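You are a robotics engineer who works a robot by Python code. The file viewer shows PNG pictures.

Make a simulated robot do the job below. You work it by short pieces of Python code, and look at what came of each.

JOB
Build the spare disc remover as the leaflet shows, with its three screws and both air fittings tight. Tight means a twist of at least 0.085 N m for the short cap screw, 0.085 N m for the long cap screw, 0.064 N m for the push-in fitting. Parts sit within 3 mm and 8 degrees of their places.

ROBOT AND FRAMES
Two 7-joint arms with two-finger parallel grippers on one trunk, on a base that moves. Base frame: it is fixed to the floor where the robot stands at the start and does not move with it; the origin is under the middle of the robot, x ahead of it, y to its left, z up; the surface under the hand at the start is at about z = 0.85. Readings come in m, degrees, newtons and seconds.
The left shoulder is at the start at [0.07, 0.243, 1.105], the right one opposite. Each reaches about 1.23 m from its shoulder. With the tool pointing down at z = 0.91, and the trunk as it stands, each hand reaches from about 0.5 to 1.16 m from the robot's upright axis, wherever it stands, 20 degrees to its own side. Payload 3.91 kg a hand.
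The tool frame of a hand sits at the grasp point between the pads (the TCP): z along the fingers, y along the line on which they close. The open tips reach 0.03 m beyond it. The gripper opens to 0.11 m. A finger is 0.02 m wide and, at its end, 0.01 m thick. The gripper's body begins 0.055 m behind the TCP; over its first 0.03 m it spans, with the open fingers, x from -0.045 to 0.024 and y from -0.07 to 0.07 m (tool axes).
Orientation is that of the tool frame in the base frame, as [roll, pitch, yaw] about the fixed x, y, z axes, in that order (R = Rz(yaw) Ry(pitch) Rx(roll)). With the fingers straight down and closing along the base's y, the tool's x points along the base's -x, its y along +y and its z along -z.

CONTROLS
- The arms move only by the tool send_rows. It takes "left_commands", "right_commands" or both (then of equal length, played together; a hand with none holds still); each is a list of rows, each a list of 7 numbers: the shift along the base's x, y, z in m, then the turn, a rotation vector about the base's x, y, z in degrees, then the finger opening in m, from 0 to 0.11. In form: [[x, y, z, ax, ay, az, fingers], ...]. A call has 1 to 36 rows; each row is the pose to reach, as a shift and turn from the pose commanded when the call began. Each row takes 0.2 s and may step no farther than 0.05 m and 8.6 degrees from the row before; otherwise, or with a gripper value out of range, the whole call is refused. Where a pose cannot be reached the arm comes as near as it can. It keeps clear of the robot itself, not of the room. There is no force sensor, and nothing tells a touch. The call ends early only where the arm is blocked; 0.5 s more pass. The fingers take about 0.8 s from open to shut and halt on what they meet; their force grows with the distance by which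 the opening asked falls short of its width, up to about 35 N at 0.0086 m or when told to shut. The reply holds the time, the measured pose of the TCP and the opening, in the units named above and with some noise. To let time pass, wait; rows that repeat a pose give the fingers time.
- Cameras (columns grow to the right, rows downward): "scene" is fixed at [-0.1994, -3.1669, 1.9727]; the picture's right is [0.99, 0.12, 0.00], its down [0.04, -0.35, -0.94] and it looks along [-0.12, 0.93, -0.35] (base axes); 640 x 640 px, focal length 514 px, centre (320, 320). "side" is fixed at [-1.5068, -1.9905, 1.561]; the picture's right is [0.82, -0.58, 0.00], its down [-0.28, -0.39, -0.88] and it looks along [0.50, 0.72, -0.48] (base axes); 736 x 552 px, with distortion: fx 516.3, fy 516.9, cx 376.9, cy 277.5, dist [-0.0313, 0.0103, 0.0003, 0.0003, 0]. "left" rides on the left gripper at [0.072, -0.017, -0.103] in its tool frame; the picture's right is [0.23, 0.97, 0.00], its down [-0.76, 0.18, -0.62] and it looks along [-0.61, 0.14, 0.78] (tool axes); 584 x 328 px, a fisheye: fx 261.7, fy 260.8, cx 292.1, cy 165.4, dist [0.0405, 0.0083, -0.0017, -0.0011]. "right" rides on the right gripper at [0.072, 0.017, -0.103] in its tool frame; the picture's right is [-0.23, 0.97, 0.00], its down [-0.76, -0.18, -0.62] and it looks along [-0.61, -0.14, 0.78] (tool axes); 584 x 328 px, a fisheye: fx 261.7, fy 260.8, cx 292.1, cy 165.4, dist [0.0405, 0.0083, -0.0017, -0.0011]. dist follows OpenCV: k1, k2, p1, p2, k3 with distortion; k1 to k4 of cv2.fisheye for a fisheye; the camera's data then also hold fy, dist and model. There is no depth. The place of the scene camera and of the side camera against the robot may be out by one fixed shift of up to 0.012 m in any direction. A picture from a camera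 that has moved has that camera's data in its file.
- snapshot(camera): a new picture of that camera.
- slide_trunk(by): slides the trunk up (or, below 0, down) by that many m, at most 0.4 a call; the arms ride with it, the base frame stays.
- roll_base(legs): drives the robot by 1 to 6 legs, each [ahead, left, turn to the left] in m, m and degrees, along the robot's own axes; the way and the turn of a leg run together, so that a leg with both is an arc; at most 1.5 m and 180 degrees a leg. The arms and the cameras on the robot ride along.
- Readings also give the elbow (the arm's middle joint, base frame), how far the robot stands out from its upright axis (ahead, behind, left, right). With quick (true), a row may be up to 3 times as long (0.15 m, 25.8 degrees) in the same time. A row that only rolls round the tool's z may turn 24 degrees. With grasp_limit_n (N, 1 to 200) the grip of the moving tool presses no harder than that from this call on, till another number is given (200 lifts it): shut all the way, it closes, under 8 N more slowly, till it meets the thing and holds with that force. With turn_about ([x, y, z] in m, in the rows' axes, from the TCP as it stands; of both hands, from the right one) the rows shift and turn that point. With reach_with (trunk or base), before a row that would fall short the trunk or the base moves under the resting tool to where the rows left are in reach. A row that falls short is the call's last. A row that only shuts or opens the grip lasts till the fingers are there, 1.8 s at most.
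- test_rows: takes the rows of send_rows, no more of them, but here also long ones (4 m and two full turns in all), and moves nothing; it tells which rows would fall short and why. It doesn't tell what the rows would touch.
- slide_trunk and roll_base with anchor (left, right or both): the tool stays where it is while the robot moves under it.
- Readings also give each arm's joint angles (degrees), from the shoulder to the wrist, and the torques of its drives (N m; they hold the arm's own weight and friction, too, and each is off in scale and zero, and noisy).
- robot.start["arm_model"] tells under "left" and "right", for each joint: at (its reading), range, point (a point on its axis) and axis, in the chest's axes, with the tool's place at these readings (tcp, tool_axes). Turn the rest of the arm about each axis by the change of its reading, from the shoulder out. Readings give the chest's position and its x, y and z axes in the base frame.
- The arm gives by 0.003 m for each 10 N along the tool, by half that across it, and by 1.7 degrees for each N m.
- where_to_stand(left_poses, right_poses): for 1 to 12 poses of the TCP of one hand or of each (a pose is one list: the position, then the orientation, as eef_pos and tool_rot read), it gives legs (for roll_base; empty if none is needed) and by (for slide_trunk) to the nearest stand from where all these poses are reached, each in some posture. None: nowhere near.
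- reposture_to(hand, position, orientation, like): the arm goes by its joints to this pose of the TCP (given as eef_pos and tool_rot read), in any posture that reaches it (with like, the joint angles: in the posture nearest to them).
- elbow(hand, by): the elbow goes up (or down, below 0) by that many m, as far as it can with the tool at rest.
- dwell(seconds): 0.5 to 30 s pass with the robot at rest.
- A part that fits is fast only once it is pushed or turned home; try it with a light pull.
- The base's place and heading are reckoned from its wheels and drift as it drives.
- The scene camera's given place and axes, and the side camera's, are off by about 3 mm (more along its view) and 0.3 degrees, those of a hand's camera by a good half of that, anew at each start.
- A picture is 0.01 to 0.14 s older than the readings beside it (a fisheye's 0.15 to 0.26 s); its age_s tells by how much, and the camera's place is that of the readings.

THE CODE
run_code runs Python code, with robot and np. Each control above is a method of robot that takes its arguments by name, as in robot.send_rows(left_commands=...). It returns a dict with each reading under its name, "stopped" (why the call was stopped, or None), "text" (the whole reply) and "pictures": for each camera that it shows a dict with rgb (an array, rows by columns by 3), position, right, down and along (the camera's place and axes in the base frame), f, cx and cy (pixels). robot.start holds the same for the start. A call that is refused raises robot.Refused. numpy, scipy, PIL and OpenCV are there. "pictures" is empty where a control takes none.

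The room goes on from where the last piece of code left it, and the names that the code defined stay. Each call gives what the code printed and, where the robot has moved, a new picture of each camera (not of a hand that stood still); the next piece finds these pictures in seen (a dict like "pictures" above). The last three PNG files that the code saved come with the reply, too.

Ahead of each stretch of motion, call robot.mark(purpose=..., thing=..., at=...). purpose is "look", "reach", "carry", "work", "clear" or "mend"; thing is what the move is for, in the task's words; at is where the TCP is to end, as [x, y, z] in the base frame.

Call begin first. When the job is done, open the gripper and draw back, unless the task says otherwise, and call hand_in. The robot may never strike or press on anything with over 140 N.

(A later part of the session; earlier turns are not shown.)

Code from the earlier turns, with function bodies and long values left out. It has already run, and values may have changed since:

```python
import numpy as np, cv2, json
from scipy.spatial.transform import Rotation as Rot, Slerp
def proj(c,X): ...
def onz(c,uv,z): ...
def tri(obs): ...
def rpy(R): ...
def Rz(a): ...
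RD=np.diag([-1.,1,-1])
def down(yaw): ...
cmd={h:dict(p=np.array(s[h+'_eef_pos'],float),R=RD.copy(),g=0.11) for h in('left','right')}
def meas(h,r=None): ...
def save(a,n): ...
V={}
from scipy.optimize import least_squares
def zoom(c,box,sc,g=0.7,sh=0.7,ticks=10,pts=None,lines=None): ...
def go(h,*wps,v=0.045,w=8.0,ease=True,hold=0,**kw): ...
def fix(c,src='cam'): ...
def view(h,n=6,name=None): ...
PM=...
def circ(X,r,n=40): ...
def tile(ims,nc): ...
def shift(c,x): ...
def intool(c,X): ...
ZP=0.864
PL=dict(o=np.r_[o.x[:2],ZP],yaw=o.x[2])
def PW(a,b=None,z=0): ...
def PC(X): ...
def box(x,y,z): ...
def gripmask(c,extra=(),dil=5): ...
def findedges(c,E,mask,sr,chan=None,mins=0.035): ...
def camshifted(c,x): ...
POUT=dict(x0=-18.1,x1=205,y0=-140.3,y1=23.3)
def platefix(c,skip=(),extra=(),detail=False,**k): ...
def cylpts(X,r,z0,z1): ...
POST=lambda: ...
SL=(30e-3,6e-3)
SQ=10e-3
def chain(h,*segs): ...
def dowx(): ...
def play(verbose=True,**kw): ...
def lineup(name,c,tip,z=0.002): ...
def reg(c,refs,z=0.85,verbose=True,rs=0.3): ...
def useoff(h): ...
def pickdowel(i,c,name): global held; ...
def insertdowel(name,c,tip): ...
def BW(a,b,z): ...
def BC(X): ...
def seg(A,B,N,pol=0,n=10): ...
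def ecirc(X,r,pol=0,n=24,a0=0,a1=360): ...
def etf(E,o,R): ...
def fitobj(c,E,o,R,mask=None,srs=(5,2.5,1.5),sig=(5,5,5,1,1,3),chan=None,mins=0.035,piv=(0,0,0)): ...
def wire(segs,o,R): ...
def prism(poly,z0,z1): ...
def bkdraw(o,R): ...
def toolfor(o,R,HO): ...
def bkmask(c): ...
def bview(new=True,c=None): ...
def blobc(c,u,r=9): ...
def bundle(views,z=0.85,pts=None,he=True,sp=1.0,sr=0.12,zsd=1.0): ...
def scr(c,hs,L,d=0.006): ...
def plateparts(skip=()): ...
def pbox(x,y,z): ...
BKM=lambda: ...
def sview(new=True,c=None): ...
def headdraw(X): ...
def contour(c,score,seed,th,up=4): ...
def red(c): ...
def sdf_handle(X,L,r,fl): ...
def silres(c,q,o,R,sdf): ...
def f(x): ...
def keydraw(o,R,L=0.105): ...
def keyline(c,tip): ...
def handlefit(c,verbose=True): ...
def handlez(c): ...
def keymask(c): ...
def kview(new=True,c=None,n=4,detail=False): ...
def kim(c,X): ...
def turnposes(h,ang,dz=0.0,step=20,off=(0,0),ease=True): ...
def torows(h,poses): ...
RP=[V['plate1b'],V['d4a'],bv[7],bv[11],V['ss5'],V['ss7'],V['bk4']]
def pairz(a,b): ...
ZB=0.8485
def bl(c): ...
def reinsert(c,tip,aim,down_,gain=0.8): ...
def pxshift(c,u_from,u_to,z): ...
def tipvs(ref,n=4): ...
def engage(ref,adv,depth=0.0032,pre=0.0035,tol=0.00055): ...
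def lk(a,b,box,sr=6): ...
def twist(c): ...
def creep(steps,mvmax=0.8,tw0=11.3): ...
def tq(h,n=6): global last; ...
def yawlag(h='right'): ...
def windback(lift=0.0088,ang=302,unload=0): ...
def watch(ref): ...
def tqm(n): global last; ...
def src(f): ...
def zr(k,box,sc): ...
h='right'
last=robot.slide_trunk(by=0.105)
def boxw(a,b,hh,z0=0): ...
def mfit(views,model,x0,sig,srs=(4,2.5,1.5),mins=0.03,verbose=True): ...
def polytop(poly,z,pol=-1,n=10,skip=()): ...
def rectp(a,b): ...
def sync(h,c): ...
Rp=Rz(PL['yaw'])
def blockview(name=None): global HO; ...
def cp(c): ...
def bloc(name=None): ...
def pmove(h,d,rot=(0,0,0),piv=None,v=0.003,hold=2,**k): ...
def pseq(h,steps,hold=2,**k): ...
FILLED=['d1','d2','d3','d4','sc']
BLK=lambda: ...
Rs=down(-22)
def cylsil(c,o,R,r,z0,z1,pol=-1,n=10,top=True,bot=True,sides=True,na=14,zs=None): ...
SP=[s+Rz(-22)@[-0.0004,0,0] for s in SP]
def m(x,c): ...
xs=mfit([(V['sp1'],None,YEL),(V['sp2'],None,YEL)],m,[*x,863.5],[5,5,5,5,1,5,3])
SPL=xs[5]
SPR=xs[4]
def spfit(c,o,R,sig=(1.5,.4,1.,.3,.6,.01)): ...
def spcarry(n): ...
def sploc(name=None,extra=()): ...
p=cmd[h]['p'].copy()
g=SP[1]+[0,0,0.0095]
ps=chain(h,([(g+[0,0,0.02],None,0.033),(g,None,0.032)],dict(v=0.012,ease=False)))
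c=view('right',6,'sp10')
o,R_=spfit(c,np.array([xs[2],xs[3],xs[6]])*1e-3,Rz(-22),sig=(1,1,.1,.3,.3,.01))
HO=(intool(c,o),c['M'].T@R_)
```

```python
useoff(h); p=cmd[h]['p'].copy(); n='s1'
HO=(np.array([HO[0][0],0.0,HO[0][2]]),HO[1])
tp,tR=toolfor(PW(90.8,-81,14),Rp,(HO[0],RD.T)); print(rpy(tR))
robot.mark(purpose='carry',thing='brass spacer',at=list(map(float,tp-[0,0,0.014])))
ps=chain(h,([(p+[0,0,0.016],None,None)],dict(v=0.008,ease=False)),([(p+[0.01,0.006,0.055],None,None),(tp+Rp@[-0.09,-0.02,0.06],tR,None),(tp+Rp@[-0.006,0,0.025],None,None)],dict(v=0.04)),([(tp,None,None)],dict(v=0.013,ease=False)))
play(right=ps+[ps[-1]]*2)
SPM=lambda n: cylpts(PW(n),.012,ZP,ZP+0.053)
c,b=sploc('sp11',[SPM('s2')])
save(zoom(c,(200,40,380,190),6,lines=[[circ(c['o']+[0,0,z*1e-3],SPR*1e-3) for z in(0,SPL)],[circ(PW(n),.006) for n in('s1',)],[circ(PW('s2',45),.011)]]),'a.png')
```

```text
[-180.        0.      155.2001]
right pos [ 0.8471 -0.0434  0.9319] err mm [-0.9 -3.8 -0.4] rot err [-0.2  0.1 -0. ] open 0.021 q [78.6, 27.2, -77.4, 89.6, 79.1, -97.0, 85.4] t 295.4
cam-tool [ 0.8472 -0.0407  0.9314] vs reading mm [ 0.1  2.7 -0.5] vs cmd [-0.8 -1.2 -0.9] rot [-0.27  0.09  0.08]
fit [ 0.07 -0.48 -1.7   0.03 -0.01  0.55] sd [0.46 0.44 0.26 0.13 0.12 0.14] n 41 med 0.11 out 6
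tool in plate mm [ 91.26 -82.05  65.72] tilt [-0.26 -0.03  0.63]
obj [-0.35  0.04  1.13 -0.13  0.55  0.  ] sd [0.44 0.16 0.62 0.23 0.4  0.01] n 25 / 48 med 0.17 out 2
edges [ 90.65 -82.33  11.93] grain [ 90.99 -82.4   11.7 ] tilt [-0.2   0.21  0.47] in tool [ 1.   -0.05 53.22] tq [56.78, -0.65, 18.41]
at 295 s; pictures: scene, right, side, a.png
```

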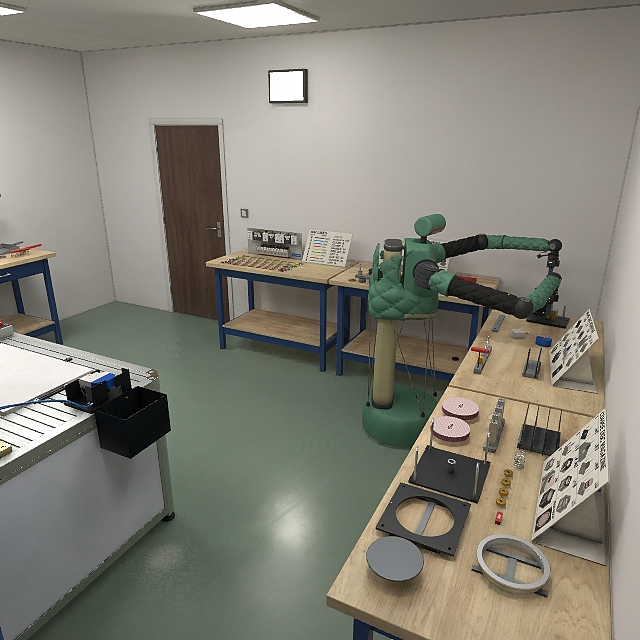

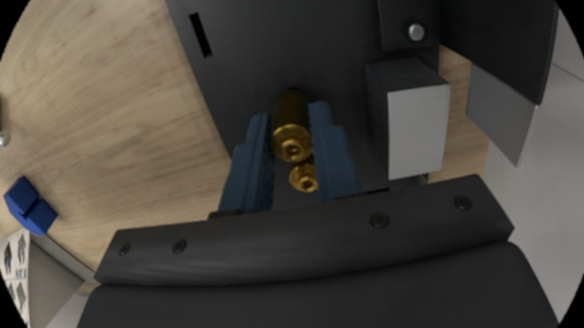

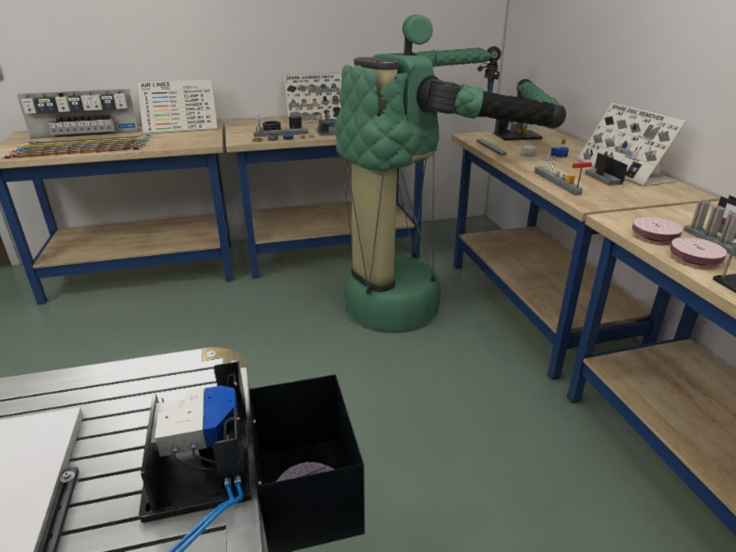

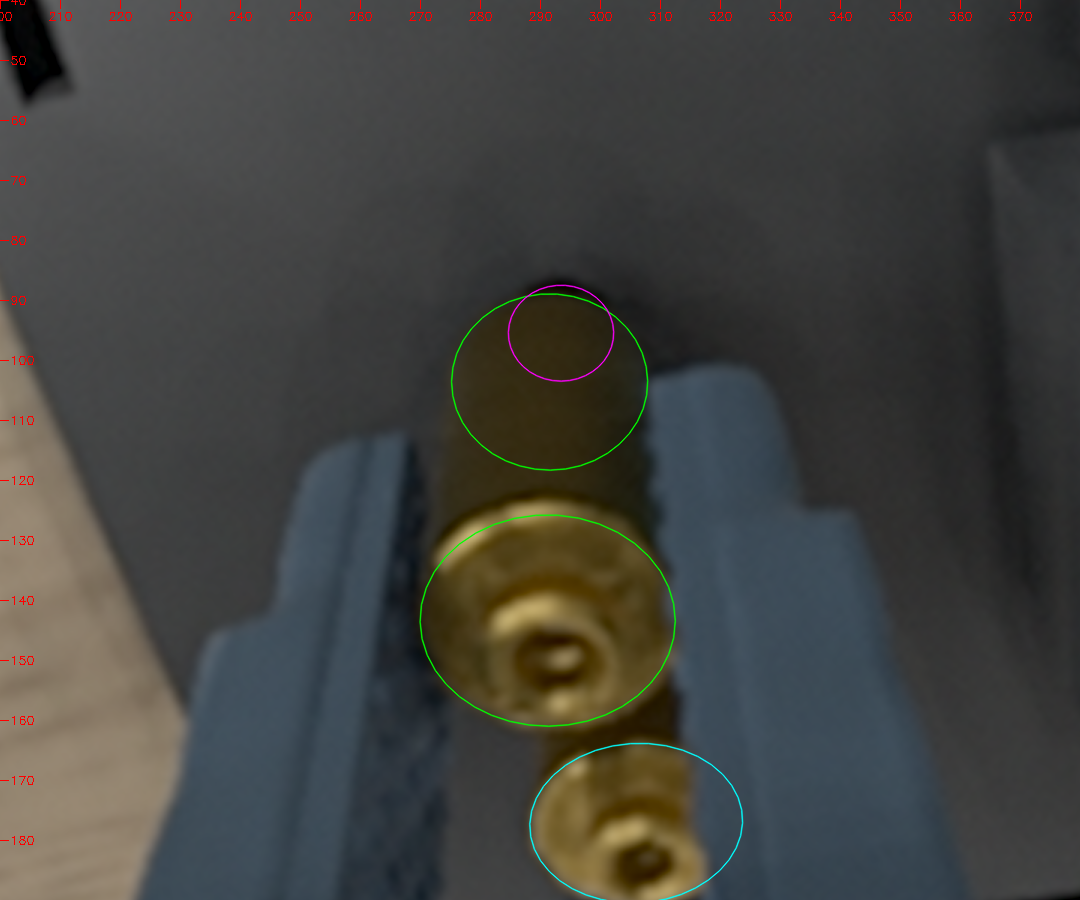

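```python
pseq(h,[((-0.7,1.3,-2),2)])
c,b=sploc('sp12',[SPM('s2')]); e=np.array([90.2,-81.1,0])-b
if np.hypot(*e[:2])<1.2:
    pseq(h,[((e[0]*.7,e[1]*.7,-1.5),1.5),((e[0]*.7,e[1]*.7,-b[2]+1),2.2)])
    c,b=sploc('sp13',[SPM('s2')])
```

```text
right pos [ 0.8481 -0.0397  0.9298] err mm [ 0.2 -1.6 -0.5] rot err [-0.2  0.1 -0. ] open 0.021 q [78.5, 26.9, -77.5, 89.3, 79.0, -96.9, 85.4] t 296.2
cam-tool [ 0.8484 -0.0388  0.93  ] vs reading mm [0.3 0.9 0.2] vs cmd [ 0.5 -0.7 -0.3] rot [-0.29  0.01  0.03]
fit [-0.85 -0.65 -1.59  0.03 -0.01  0.62] sd [0.46 0.44 0.26 0.13 0.12 0.14] n 41 med 0.18 out 4
tool in plate mm [ 90.8  -80.26  64.42] tilt [-0.24 -0.11  0.65]
obj [-0.19  0.    1.09 -0.25  0.8   0.  ] sd [0.45 0.16 0.63 0.24 0.41 0.01] n 26 / 48 med 0.25 out 3
edges [ 90.26 -80.57  10.61] grain [ 90.44 -80.6   10.32] tilt [-0.3   0.38  0.49] in tool [ 1.   -0.16 53.26] tq [57.79, 1.26, 19.21]
right pos [ 0.8471 -0.0405  0.9215] err mm [-0.6 -2.1  0.6] rot err [-0.1  0.4 -0.1] open 0.021 q [77.9, 26.9, -77.6, 89.1, 78.7, -96.5, 85.2] t 297.9
cam-tool [ 0.8502 -0.0385  0.9209] vs reading mm [ 3.1  2.  -0.6] vs cmd [ 2.5 -0.1  0. ] rot [-0.16  0.24 -0.01]
fit [-2.79 -1.35 -1.39  0.03 -0.01  0.65] sd [0.43 0.44 0.25 0.13 0.12 0.14] n 40 med 0.11 out 3
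tool in plate mm [ 90.82 -80.67  55.48] tilt [-0.21  0.15  0.64]
obj [-0.41  0.02  1.35 -0.14  0.56  0.  ] sd [0.45 0.16 0.64 0.23 0.4  0.01] n 25 / 48 med 0.25 out 1
edges [ 90.01 -80.91   1.81] grain [ 90.21 -80.98   1.3 ] tilt [-0.16  0.4   0.48] in tool [ 1.06 -0.07 53.  ] tq [57.69, 1.17, 18.67]
at 298 s; pictures: scene, right, side
```

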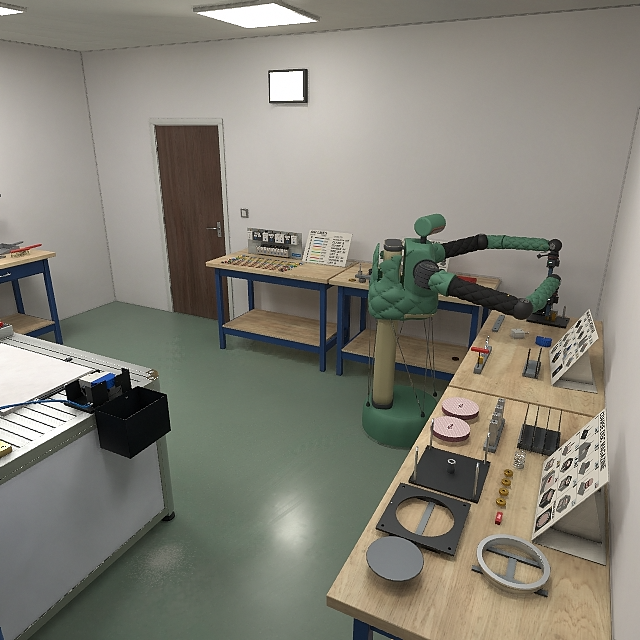

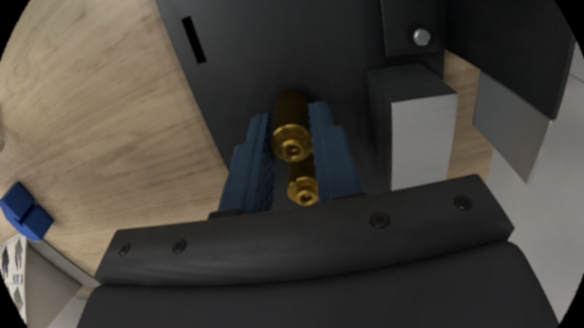

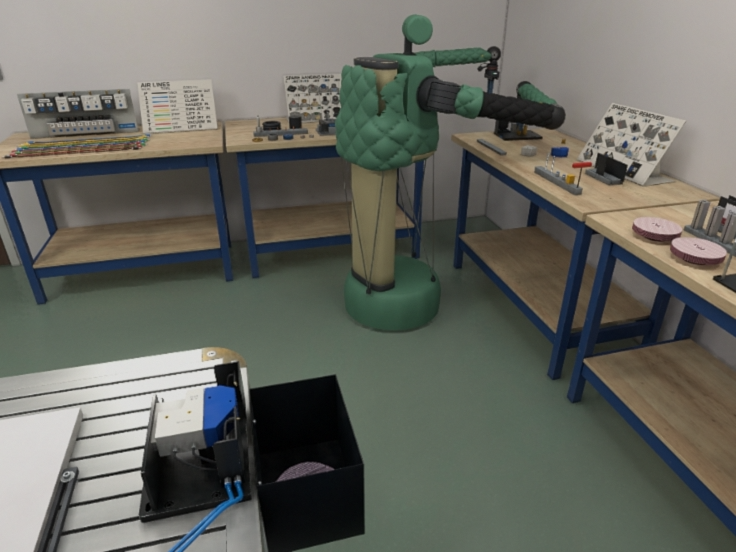

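```python
pseq(h,[((0,0,-7.5),2)])
c,b=sploc('sp14',[SPM('s2')])
CH={}
obs={'rear':(505.7,28.3),'front':(502.2,74.3),'a':(487,54.8),'b':(520.2,50.7)}
a=V['bl1']; b_=V['bl3']
save(tile([zoom(b_,(485,20,584,165),6),zoom(V['rackA1'],(45,100,135,195),8)],2),'a.png')
for k,u in obs.items(): print(k,onz(a,u,0.885))
```

```text
right pos [ 0.8471 -0.04    0.9197] err mm [-0.6 -1.6  6.3] rot err [-0.2  0.1  0.1] open 0.021 q [78.8, 27.0, -78.6, 89.1, 79.3, -95.8, 85.3] t 299.2
cam-tool [ 0.8478 -0.0398  0.9185] vs reading mm [ 0.7  0.2 -1.2] vs cmd [ 0.1 -1.4  5.1] rot [-0.12 -0.09 -0.01]
fit [-0.86 -0.47 -1.53  0.04 -0.02  0.62] sd [0.44 0.45 0.24 0.14 0.12 0.13] n 42 med 0.19 out 4
tool in plate mm [ 90.51 -81.19  52.93] tilt [-0.03 -0.12  0.61]
obj [-0.18 -0.05  1.09 -0.2   0.67  0.  ] sd [0.44 0.16 0.62 0.23 0.4  0.01] n 25 / 48 med 0.2 out 1
edges [ 90.03 -81.31  -0.87] grain [ 90.2  -81.35  -1.39] tilt [-0.03  0.23  0.45] in tool [ 0.9  -0.17 53.26] tq [47.4, -1.1, 11.79]
rear [[ 0.5897 -0.3167  0.885 ]]
front [[ 0.6289 -0.3092  0.885 ]]
a [[ 0.6132 -0.3311  0.885 ]]
b [[ 0.6063 -0.2947  0.885 ]]
at 299 s; pictures: scene, side, a.png
```

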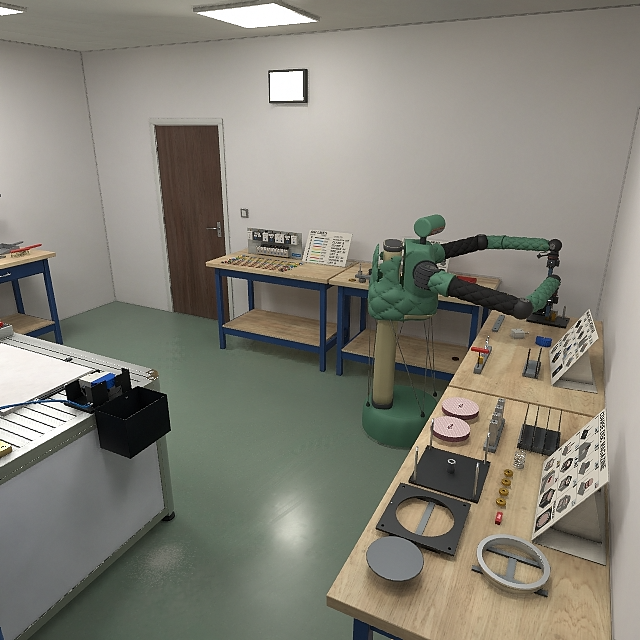

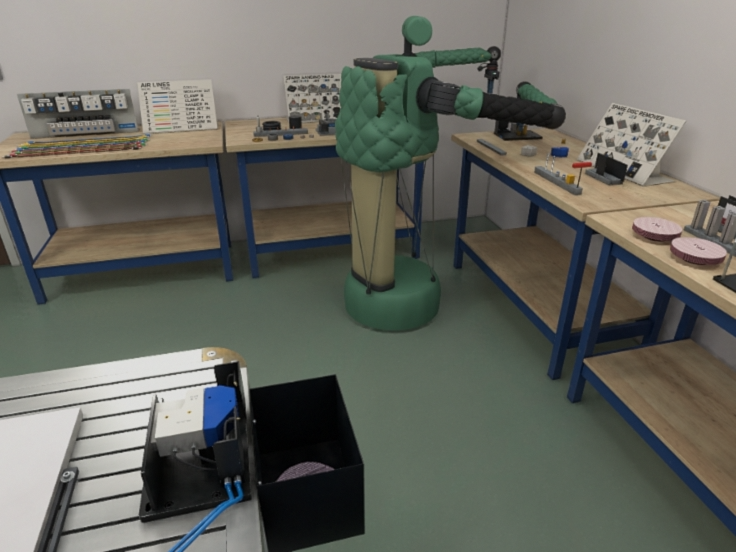

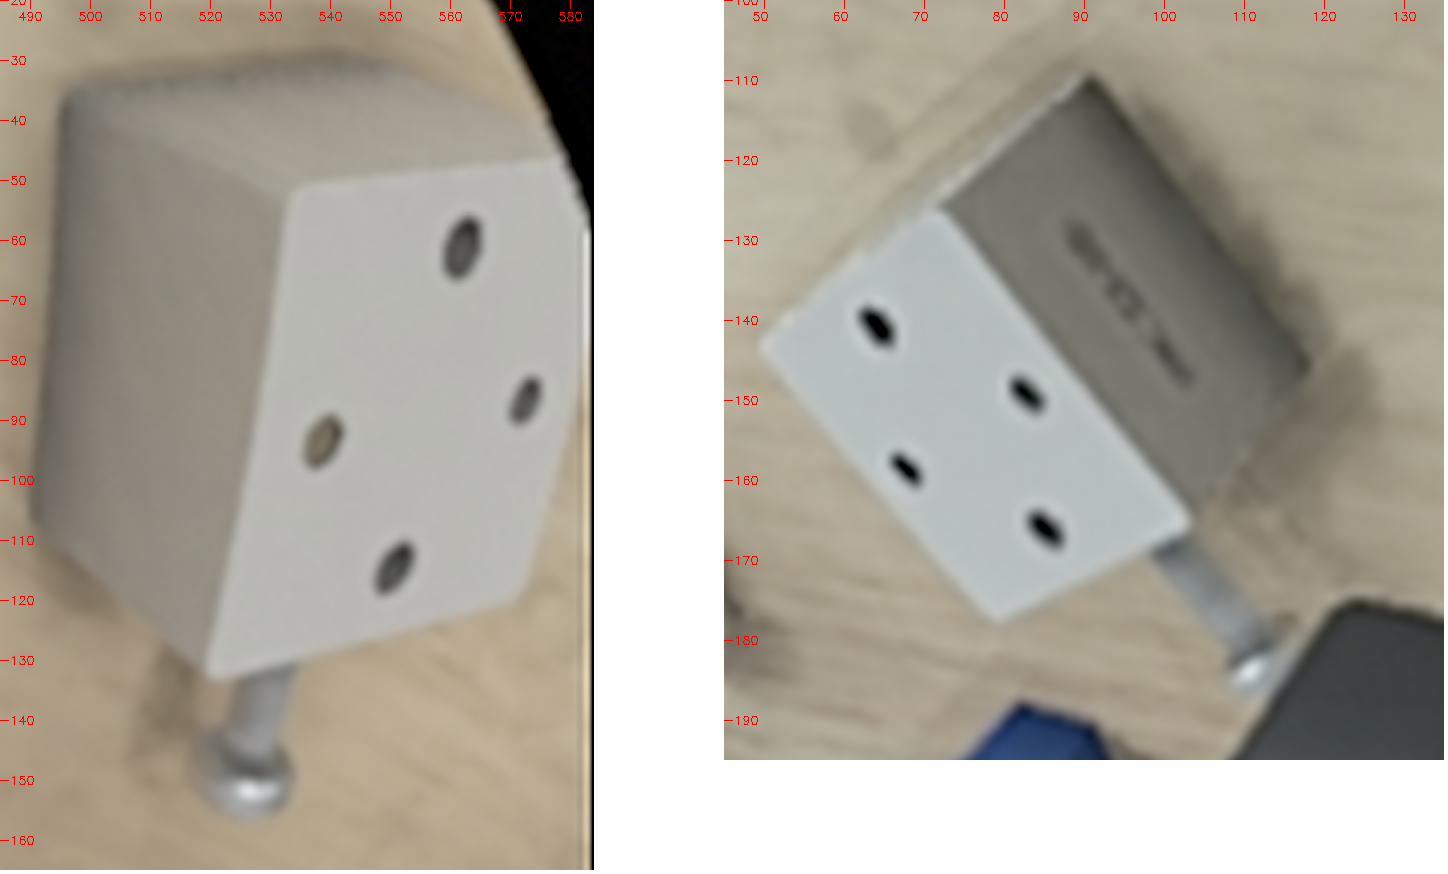

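```python
o3={'rear':(562,61.3),'front':(550.6,114.6),'a':(538.8,93.7),'b':(572.5,86.9)}; oA={'rear':(64.2,140.8),'front':(85.2,166.2),'a':(67.8,158.7),'b':(82.9,149.3)}
for k in obs:
    CH[k],e=tri([(a,obs[k]),(b_,o3[k]),(V['rackA1'],oA[k])]); print(k,CH[k],e, tri([(a,obs[k]),(b_,o3[k])])[0])
print(np.linalg.norm(CH['a']-CH['b']),np.linalg.norm(CH['rear']-CH['front']),(CH['a']+CH['b'])/2,(CH['rear']+CH['front'])/2,np.degrees(np.arctan2(*(CH['front']-CH['rear'])[1::-1])))
print('rod end',tri([(a,(488,110)),(b_,(526,151)),(V['rackA1'],(111,183.5))]))
print(onz(a,[(476.5,18.5),(532,15),(525.5,80.5),(474,90)],0.889))
```

```text
rear [ 0.5895 -0.3203  0.8888] [array([-0.1,  0.3]), array([0.2, 0.5]), array([-0.2, -0.5])] [ 0.5893 -0.3195  0.888 ]
front [ 0.6278 -0.3127  0.8886] [array([-0.1,  0.1]), array([0.1, 0.5]), array([-0.1, -0.4])] [ 0.6279 -0.3118  0.8877]
a [ 0.6127 -0.334   0.8887] [array([0. , 0.4]), array([0. , 0.4]), array([-0.2, -0.5])] [ 0.6123 -0.3341  0.8886]
b [ 0.6057 -0.2987  0.8887] [array([-0.1,  0.2]), array([0.2, 0.3]), array([-0.1, -0.3])] [ 0.6057 -0.2978  0.8879]
0.03602463659318104 0.039036798678925066 [ 0.6092 -0.3164  0.8887] [ 0.6086 -0.3165  0.8887] 11.189862338302147
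rod end (array([ 0.6682, -0.3059,  0.8757]), [array([-0.3, -0.2]), array([0.3, 0.2]), array([0.1, 0. ])])
[[ 0.5852 -0.3506  0.889 ]
 [ 0.5743 -0.2938  0.889 ]
 [ 0.6313 -0.2822  0.889 ]
 [ 0.6428 -0.3396  0.889 ]]
at 299 s; pictures: none, as the robot has not moved
```

```python
FILLED.append('s1')
CY=dict(o=np.array([0.609,-0.3164,0.8887]),yaw=11.2)
robot.mark(purpose='clear',thing='brass spacer',at=list(map(float,cmd[h]['p']+[0,0,0.04])))
go(h,(cmd[h]['p']+[0,0,0.005],None,0.034),hold=1,verbose=False)
c=view(h,4,'sp15'); useoff(h)
p=cmd[h]['p'].copy(); Rc=down(CY['yaw']); hov=CY['o']+[0,0,0.05]
robot.mark(purpose='reach',thing='cylinder',at=list(map(float,CY['o']+[0,0,0.006])))
ps=chain(h,([(p+[0,0,0.034],None,None)],dict(v=0.018,ease=False)),([(p+Rp@[-0.02,-0.03,0.052],None,0.04),(hov+[0.025,0.025,0.025],Rc,0.08),(hov,None,None)],dict(v=0.042)))
play(right=ps+[ps[-1]]*2)
c=view('right',8,'cy1'); reg(c,[V['bl1'],V['bl3']],0.85)
save(zoom(c,(220,20,370,190),6,pts=np.array(list(CH.values()))),'a.png')
```

```text
cam-tool [ 0.848  -0.0384  0.9179] vs reading mm [ 0.7  0.5 -0.8] vs cmd [ 0.3  0.  -0.4] rot [-0.26 -0.03  0.01]
right pos [ 0.6096 -0.3175  0.9392] err mm [ 0.6 -1.1  0.5] rot err [0.3 0.3 0.2] open 0.0801 q [74.0, 66.7, -74.8, 126.7, 85.0, -93.8, 47.6] t 304.7
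cam-tool [ 0.6085 -0.317   0.9386] vs reading mm [-1.1  0.5 -0.6] vs cmd [-0.5 -0.6 -0.1] rot [0.12 0.09 0.17]
reg [ 0.66 -0.83  1.66  0.08  0.25  0.04] sd [0.15 0.17 0.16] n 39 rms 0.84 tool [ 0.6087 -0.3176  0.9399] true-raw [ 360.2 -659.5 1061. ]
at 305 s; pictures: scene, right, side, a.png
```

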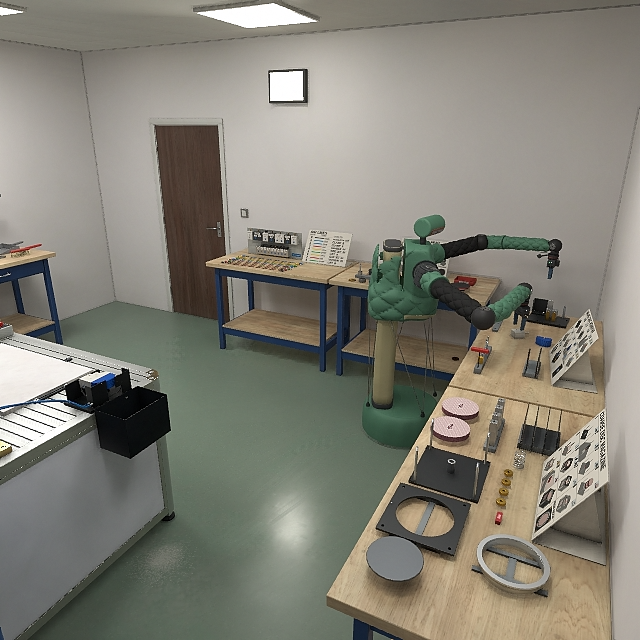

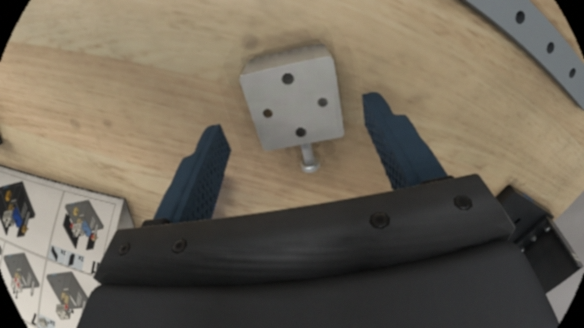

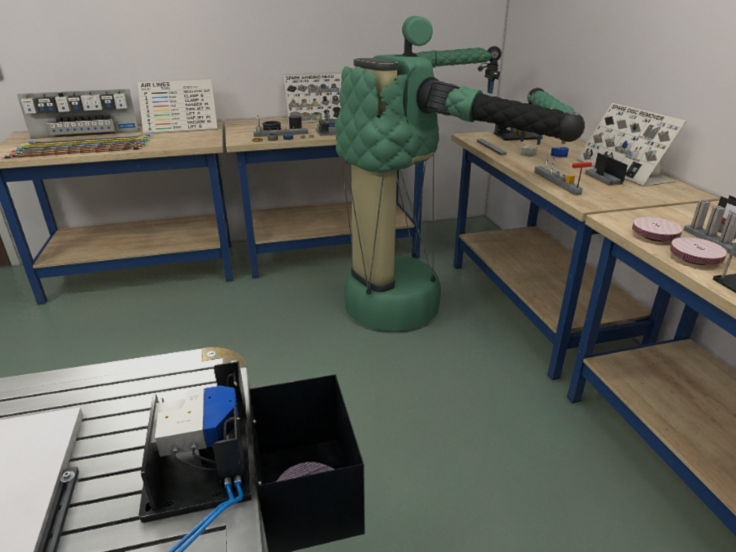

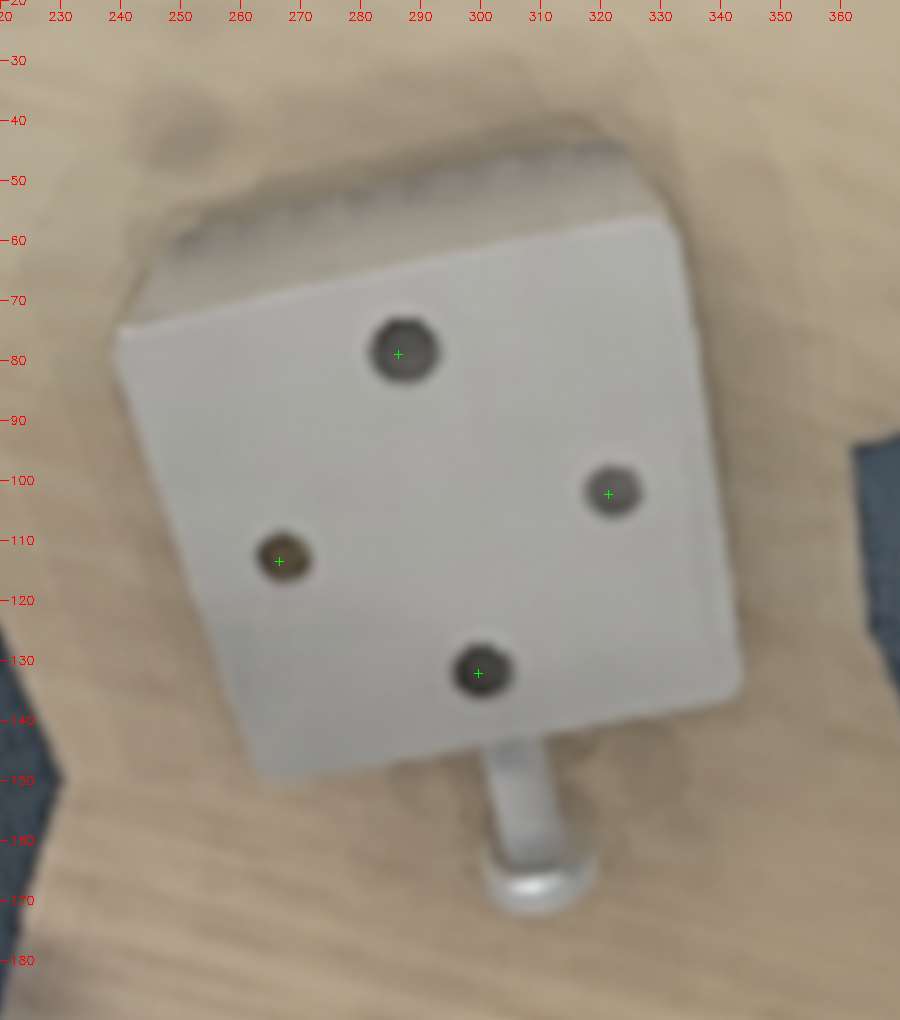

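```python
def cyE(pp=19.5,rp=3.5,rs=3.0,a=58,b=58,dx=0,edges=True):
    E=[ecirc((0,s_*18,0),rs,1,16) for s_ in(-1,1)]+[ecirc((s_*pp+dx,0,0),rp,1,16) for s_ in(-1,1)]
    if edges: E.append(polytop([(x_+dx,y_) for x_,y_ in rectp(a,b)],0,0,10))
    return np.vstack(E)
m=lambda x,c: etf(cyE(*x[4:]),x[:3]*1e-3,Rz(x[3]))
xc=mfit([(c,None,None),(V['bl1'],None,None),(V['bl3'],None,None)],m,[609,-316,888.7,11.2,19.5,3.5,3,58,58,0],[3,3,3,3,1,.5,.5,3,3,1],srs=(2.5,2,1.5))
xc1=mfit([(c,None,None)],m,xc,[3,3,3,3,1,.5,.5,3,3,1],srs=(2.5,2,1.5))
CY=dict(o=xc1[:3]*1e-3,yaw=xc1[3]); ECY=cyE(*xc1[4:])
sync(h,c); Rc=down(CY['yaw']); g=CY['o']+[0,0,0.006]
ps=chain(h,([(g+[0,0,0.026],Rc,0.076),(g,None,0.074)],dict(v=0.014,ease=False)))
play(right=ps+[ps[-1]],verbose=False)
go(h,(None,None,0.04),hold=1,grasp_limit_n=200)
c=view('right',6,'cy2'); reg(c,[V['cy1']],0.85)
o,R_=fitobj(c,ECY,CY['o'],Rz(CY['yaw']),mask=gripmask(c,dil=1),sig=(3,3,1,.3,.3,2))
print(o,rpy(R_)); HO=(intool(c,o),c['M'].T@R_); print(HO[0]*1e3,rpy(HO[1]))
save(zoom(c,(200,50,380,215),6,lines=[wire(boxw(58,58,0,-39),o,R_)],pts=etf(ECY,o,R_)[:,:3]),'a.png')
```

```text
mfit [ 609.12 -315.83  888.09   10.92   19.59    3.37    2.92   57.94   58.34   -0.36] 
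  sd [0.05 0.04 0.05 0.08 0.05 0.03 0.03 0.09 0.09 0.06] n [103, 104, 95] med 0.11 out 0
mfit [ 608.7  -315.81  889.06   10.91   19.48    3.44    2.94   57.63   57.86   -0.42] 
  sd [0.25 0.04 0.51 0.11 0.1  0.05 0.04 0.24 0.22 0.08] n [103] med 0.1 out 0
right pos [ 0.6086 -0.3143  0.8943] err mm [-0.1  1.5 -0.8] rot err [0.  0.3 0.1] open 0.058 q [70.5, 66.2, -76.9, 126.1, 80.6, -90.6, 48.0] t 307.1
cam-tool [ 0.6093 -0.3145  0.8939] vs reading mm [ 0.7 -0.2 -0.4] vs cmd [ 0.6  1.3 -1.1] rot [0.01 0.23 0.18]
reg [-1.48  0.91  0.57  0.03  0.09 -0.01] sd [0.11 0.13 0.06] n 76 rms 1.33 tool [ 0.6077 -0.3136  0.8944] true-raw [ 359.2 -657.3 1060.3]
obj [-0.05  2.49 -0.33  0.12  0.08  0.05] sd [0.14 0.05 0.22 0.23 0.21 0.12] n 75 / 104 med 0.17 out 1
[ 0.6082 -0.3134  0.8887] [ 0.1152  0.0767 10.9541]
[-0.5565  0.0896  5.6386] [-179.9803    0.2247 -179.8744]
at 307 s; pictures: scene, right, side, a.png
```

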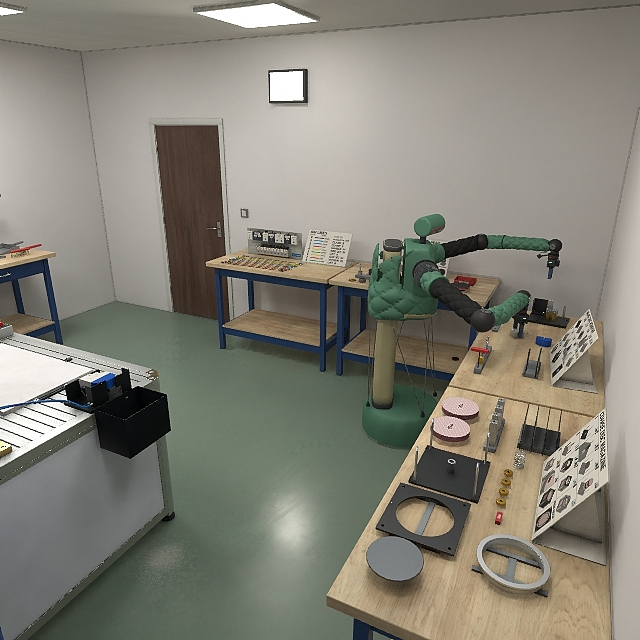

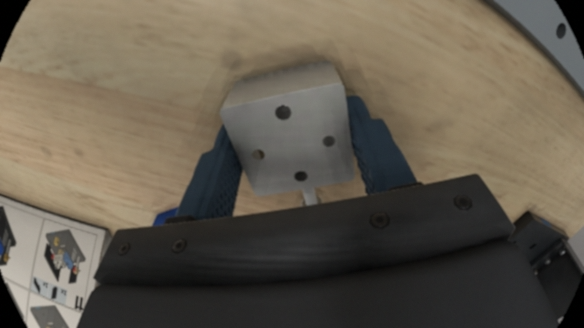

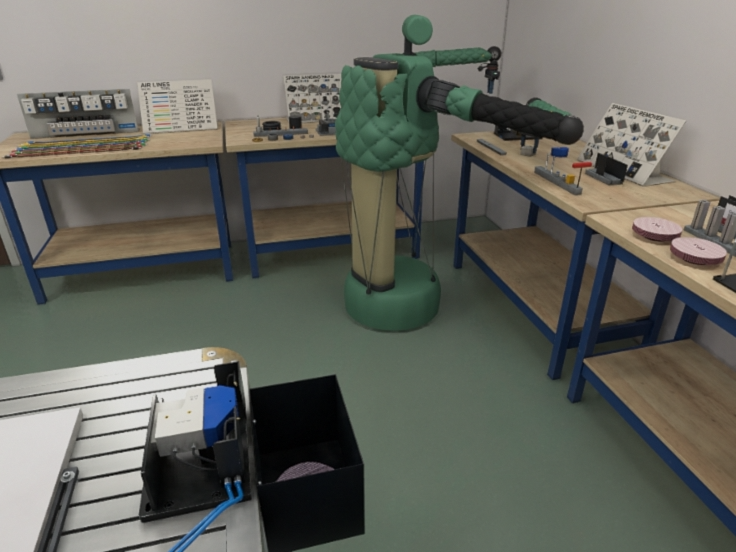

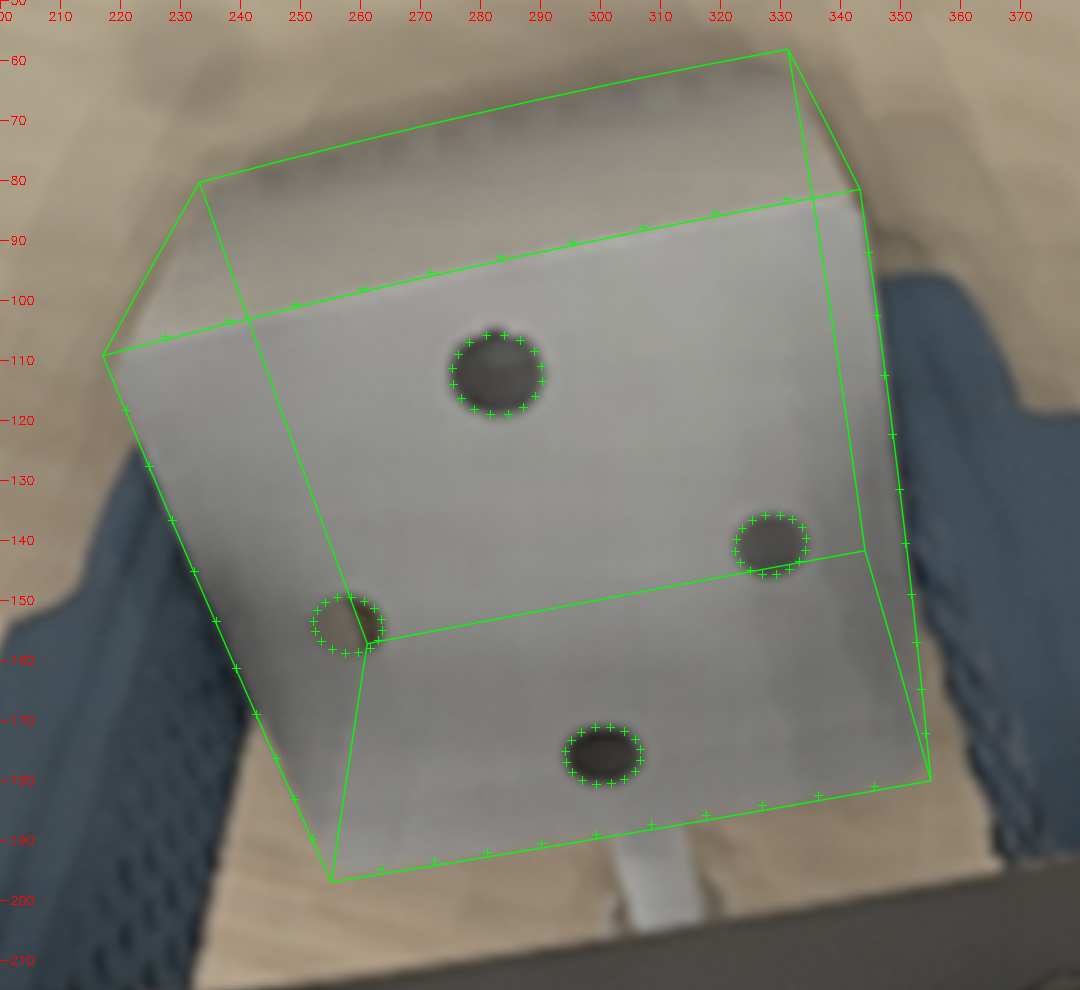

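```python
HC=38.0; Rcy=Rz(PL['yaw']+90)
useoff(h); p=cmd[h]['p'].copy()
tp,tR=toolfor(PW(108,-81,60+HC),Rcy,HO); print(PC(tp),rpy(tR))
robot.mark(purpose='carry',thing='cylinder',at=list(map(float,tp-[0,0,0.0145])))
ps=chain(h,([(p+[0,0,0.03],None,None)],dict(v=0.015,ease=False)),([(p+[0.02,0.02,0.08],Rz(5)@cmd[h]['R'],None),(tp+Rp@[-0.015,-0.05,0.03],tR,None),(tp+Rp@[0,0,0.014],None,None)],dict(v=0.04)),([(tp,None,None)],dict(v=0.014,ease=False)))
def cyloc(name=None,detail=False):
    c=view(h,6,name); o,R_=c['p']+c['M']@HO[0],c['M']@HO[1]
    platefix(c,skip=FILLED,extra=BKM()+[POST(),BLK(),SPM('s1'),SPM('s2')]+dowx()+[o+box((-.030,.030),(-.03,.03),(-.039,.001))@R_.T],detail=detail)
    o,R_=fitobj(c,ECY,c['p']+c['M']@HO[0],c['M']@HO[1],mask=gripmask(c,dil=1),sig=(1,.3,1,.3,.7,.3),srs=(3,2,1.5))
    b=intool(c,o+R_@[0,0,-HC*1e-3]); d=cp(c); reg(d,RP[:4]+[V['bl7'],V['sp7']],ZB,verbose=False)
    a1=PC(c['p']+c['M']@b); a2=PC(d['p']+d['M']@b); rr=np.array(rpy(Rp.T@R_@Rz(-90))); print('bottom: edges',np.round(a1,2),'grain',np.round(a2,2),'rot',np.round(rr,2),'tq',last[h+'_joint torques'][:3]); c['o']=o; c['Ro']=R_
    return c,a1,a2,rr
r=robot.test_rows(right_commands=torows(h,ps)); print(r['text'][:300], len(ps))
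if 'every row' in r['text']:
    play(right=ps+[ps[-1]]*2)
    c,a1,a2,rr=cyloc('cy3',True)
    save(zoom(c,(100,0,500,220),3,lines=[wire(boxw(58,58,0,-38),c['o'],c['Ro'])],pts=np.vstack(list(plateparts().values()))[:,:3]),'a.png')
```

```text
[108.0889 -81.5342 103.6407] [-179.9808   -0.2247 -114.6744]
every row is in reach 17
right pos [ 0.8637 -0.0486  0.9685] err mm [ 0.5 -1.4  0.9] rot err [-0.2  0.1  0.2] open 0.058 q [82.7, 27.0, -78.8, 87.5, 82.4, -97.6, -6.3] t 311.8
cam-tool [ 0.8645 -0.0485  0.9685] vs reading mm [ 0.8  0.1 -0. ] vs cmd [ 1.2 -1.3  0.8] rot [-0.19 -0.02  0.14]
fit [ 3.79  0.8  -1.86  0.19  1.11  0.47] sd [0.85 0.79 0.32 0.22 0.2  0.05] n 91 med 0.1 out 1
  sq 16 0.09 0.13;  slotA 19 -0.1 0.16;  slotB 24 -0.0 0.2;  slotC 1 -1.41 0.0;  F 15 0.0 0.18;  N 16 0.1 0.08;
tool in plate mm [110.33 -80.26 101.95] tilt [ 0.23  1.3  90.73]
obj [-0.19 -0.01  0.39  0.19 -0.    0.05] sd [0.15 0.05 0.22 0.2  0.24 0.11] n 78 / 104 med 0.2 out 0
no match
bottom: edges [109.37 -80.26  58.71] grain [109.37 -80.26  58.71] rot [-0.44  1.18  0.65] tq [60.06, 0.26, 19.51]
at 312 s; pictures: scene, right, side, a.png
```

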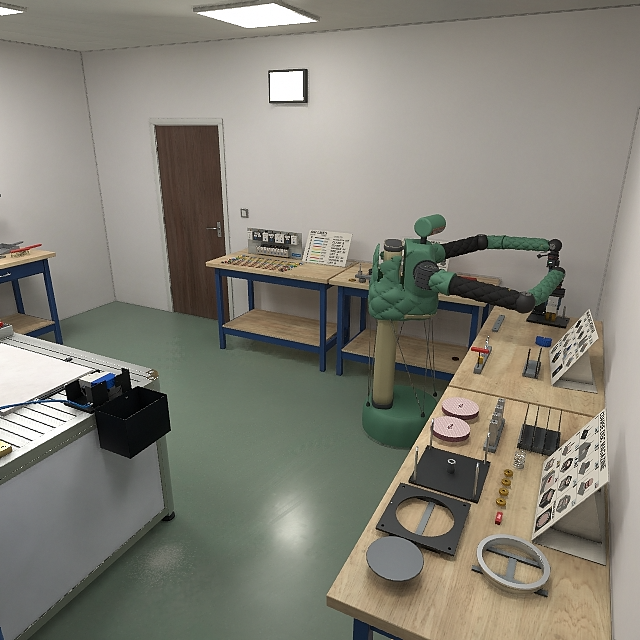

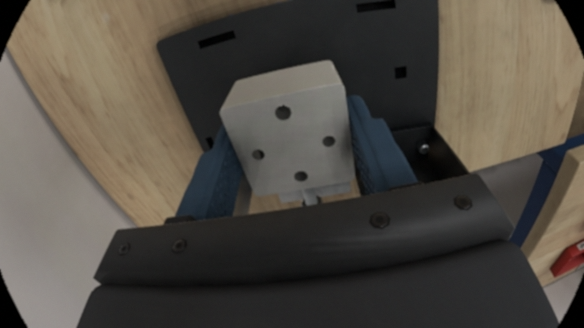

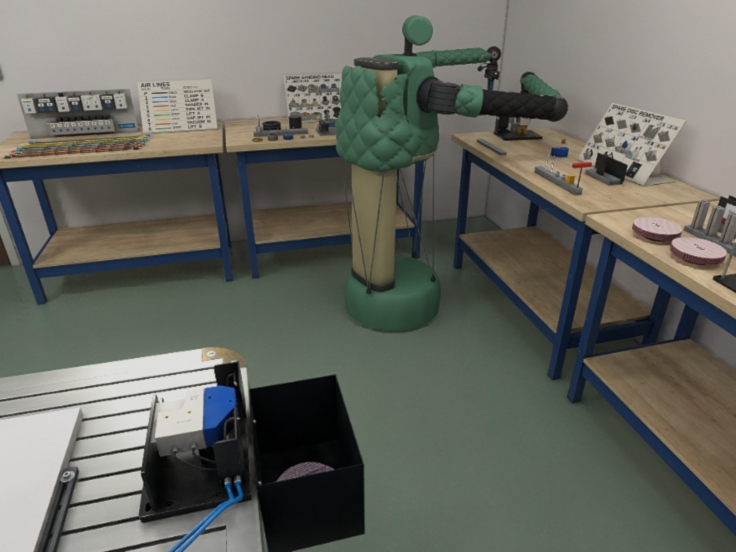

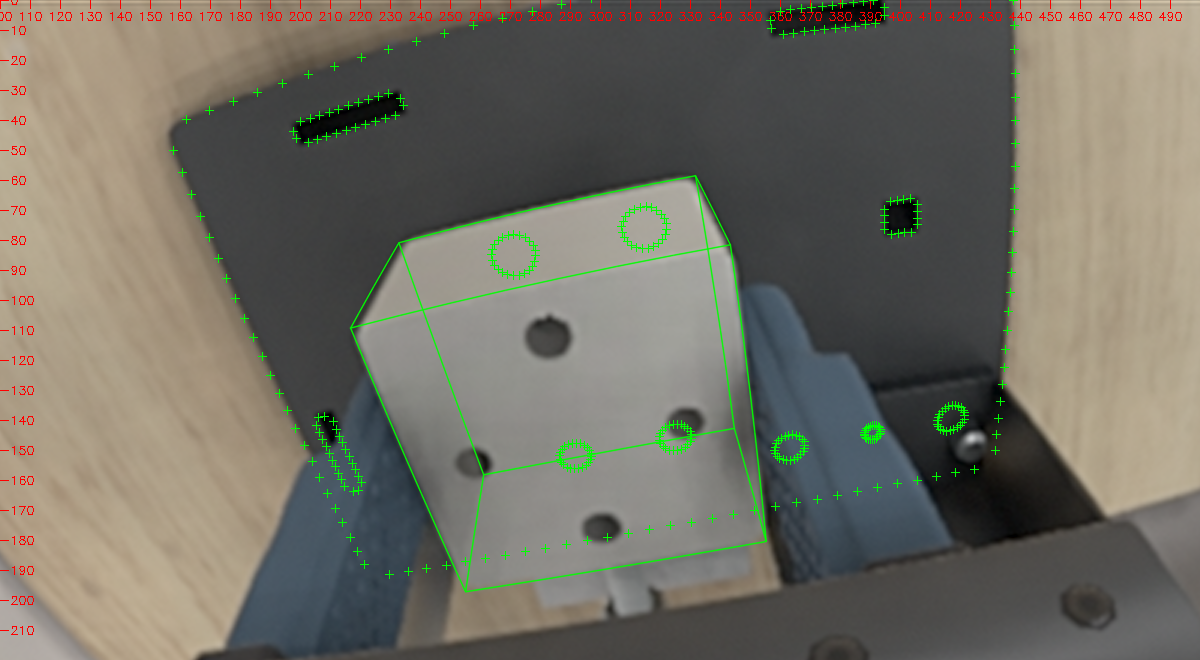

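```python
def fitcam2(c,E,mask,srs=(5,2.5,1.5),rs=(0.15,0.15,0.5),verbose=True,chan=None):
    x=np.zeros(6); rs=np.array(rs)
    for sr in srs:
        u,n,ok,st=findedges(camshifted(c,x),E,mask,sr,chan)
        f=lambda x: ((proj(camshifted(c,x),E[ok,:3])-u[ok])*n[ok]).sum(1)
        def g(x):
            r=f(x)/0.5; return np.r_[np.sign(r)*np.sqrt(np.log1p(r*r))*0.5,x[3:]/rs,x[:3]/5]
        o=least_squares(g,x); x=o.x
    sd=np.sqrt(np.diag(np.linalg.inv(o.jac.T@o.jac))); r=f(x)
    if verbose: print('fit',np.round(x,2),'sd',np.round(sd,2),'n',ok.sum(),'med',round(float(np.median(np.abs(r))),2),'out',(np.abs(r)>0.8).sum())
    shift(c,x); c['ep']=u[ok]; res=np.full(len(E),np.nan); res[ok]=r; return res
XTRA={}
def platefix2(c,extra=(),skip=(),detail=True,add={},**k):
    sk=set(skip)|set(FILLED); q=PC(c['position'])
    if q[0]<POUT['x0']: sk.add('N')
    if q[0]>POUT['x1']: sk.add('F')
    if q[1]>POUT['y1']: sk.add('L')
    if q[1]<POUT['y0']: sk.add('R')
    D=plateparts(sk); D.update(add); res=fitcam2(c,np.vstack([v if v.shape[1]>7 else np.c_[v,np.cross(v[:,3:6],[0,0,1.])] for v in D.values()]),gripmask(c,extra),**k)
    if detail:
        i=0
        for n,v in D.items():
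            r=res[i:i+len(v)]; i+=len(v)
            if np.isfinite(r).any(): print(' ',n,np.isfinite(r).sum(),np.round(np.nanmedian(r),2),np.round(np.nanstd(r),2),end=';')
        print()
    print('tool in plate mm',np.round(PC(c['p']),2),'tilt',np.round(np.degrees(Rot.from_matrix(Rz(-PL['yaw'])@c['M']@RD.T).as_rotvec()),2))
print(POUT,PM,SQ,SL)
c=V['cy3']; bt=intool(c,c['o']+c['Ro']@[0,0,-HC*1e-3]); ct=(intool(c,c['o']),c['M'].T@c['Ro'])
def cymask(c): return (c['p']+c['M']@ct[0])+box((-.030,.030),(-.03,.03),(-.039,.001))@(c['M']@ct[1]).T
for sk in [(),('N',),('F',),('N','F')]:
    d=fix(cp(c)); platefix2(d,BKM()+[POST(),BLK(),SPM('s1'),SPM('s2'),cymask(d)]+dowx(),skip=sk); print(sk,np.round(PC(d['p']+d['M']@bt),2))
    if sk==(): d0=d
save(zoom(d0,(255,165,375,215),9,lines=[wire(boxw(60.1,36.2,49),PW(107.6,-12.2),Rp)]),'a.png')
save(zoom(d0,(255,165,375,215),9),'b.png')
```

```text
{'x0': -18.1, 'x1': 208, 'y0': -143, 'y1': 23.5} {'d1': (0, 0), 'sc': (28, 0), 'd2': (56, 0), 'd3': (92, -12), 'd4': (124, -12), 's1': (90, -81), 's2': (126, -81), 'sq': (18, -72), 'slotA': (34, -129), 'slotB': (158, -129), 'slotC': (198, -30)} 0.01 (0.03, 0.006)
fit [-0.95  1.83 -2.23  0.05  0.06  0.32] sd [0.68 0.57 0.38 0.14 0.14 0.11] n 92 med 0.19 out 5
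  sq 16 0.1 0.46;  slotA 19 -0.18 0.31;  slotB 24 -0.09 0.55;  slotC 2 0.31 0.99;  F 15 -0.11 0.08;  N 16 0.19 0.09;
tool in plate mm [107.57 -80.79 102.22] tilt [-0.32  0.25 90.58]
() [107.38 -80.55  58.97]
fit [-0.8   1.9  -2.83  0.03  0.04  0.28] sd [0.64 0.57 0.44 0.15 0.15 0.11] n 76 med 0.11 out 6
  sq 16 0.05 0.26;  slotA 19 -0.1 0.17;  slotB 24 -0.1 0.51;  slotC 2 0.19 1.09;  F 15 -0.11 0.07;
tool in plate mm [107.79 -80.69 101.63] tilt [-0.35  0.23 90.55]
('N',) [107.63 -80.46  58.38]
fit [-0.53  1.46 -0.88  0.02  0.03  0.35] sd [0.62 0.56 0.53 0.14 0.14 0.1 ] n 77 med 0.1 out 0
  sq 16 0.1 0.29;  slotA 19 -0.2 0.15;  slotB 24 -0.02 0.06;  slotC 2 0.01 0.09;  N 16 0.19 0.07;
tool in plate mm [108.15 -80.96 103.57] tilt [-0.37  0.23 90.61]
('F',) [108.   -80.74  60.32]
fit [-0.54  1.57 -1.32  0.   -0.    0.32] sd [0.62 0.57 0.61 0.15 0.15 0.11] n 61 med 0.1 out 0
  sq 16 0.09 0.1;  slotA 19 -0.11 0.12;  slotB 24 -0.05 0.06;  slotC 2 -0.05 0.06;
tool in plate mm [108.2  -80.88 103.14] tilt [-0.4   0.2  90.58]
('N', 'F') [108.07 -80.66  59.89]
at 312 s; pictures: a.png, b.png
```

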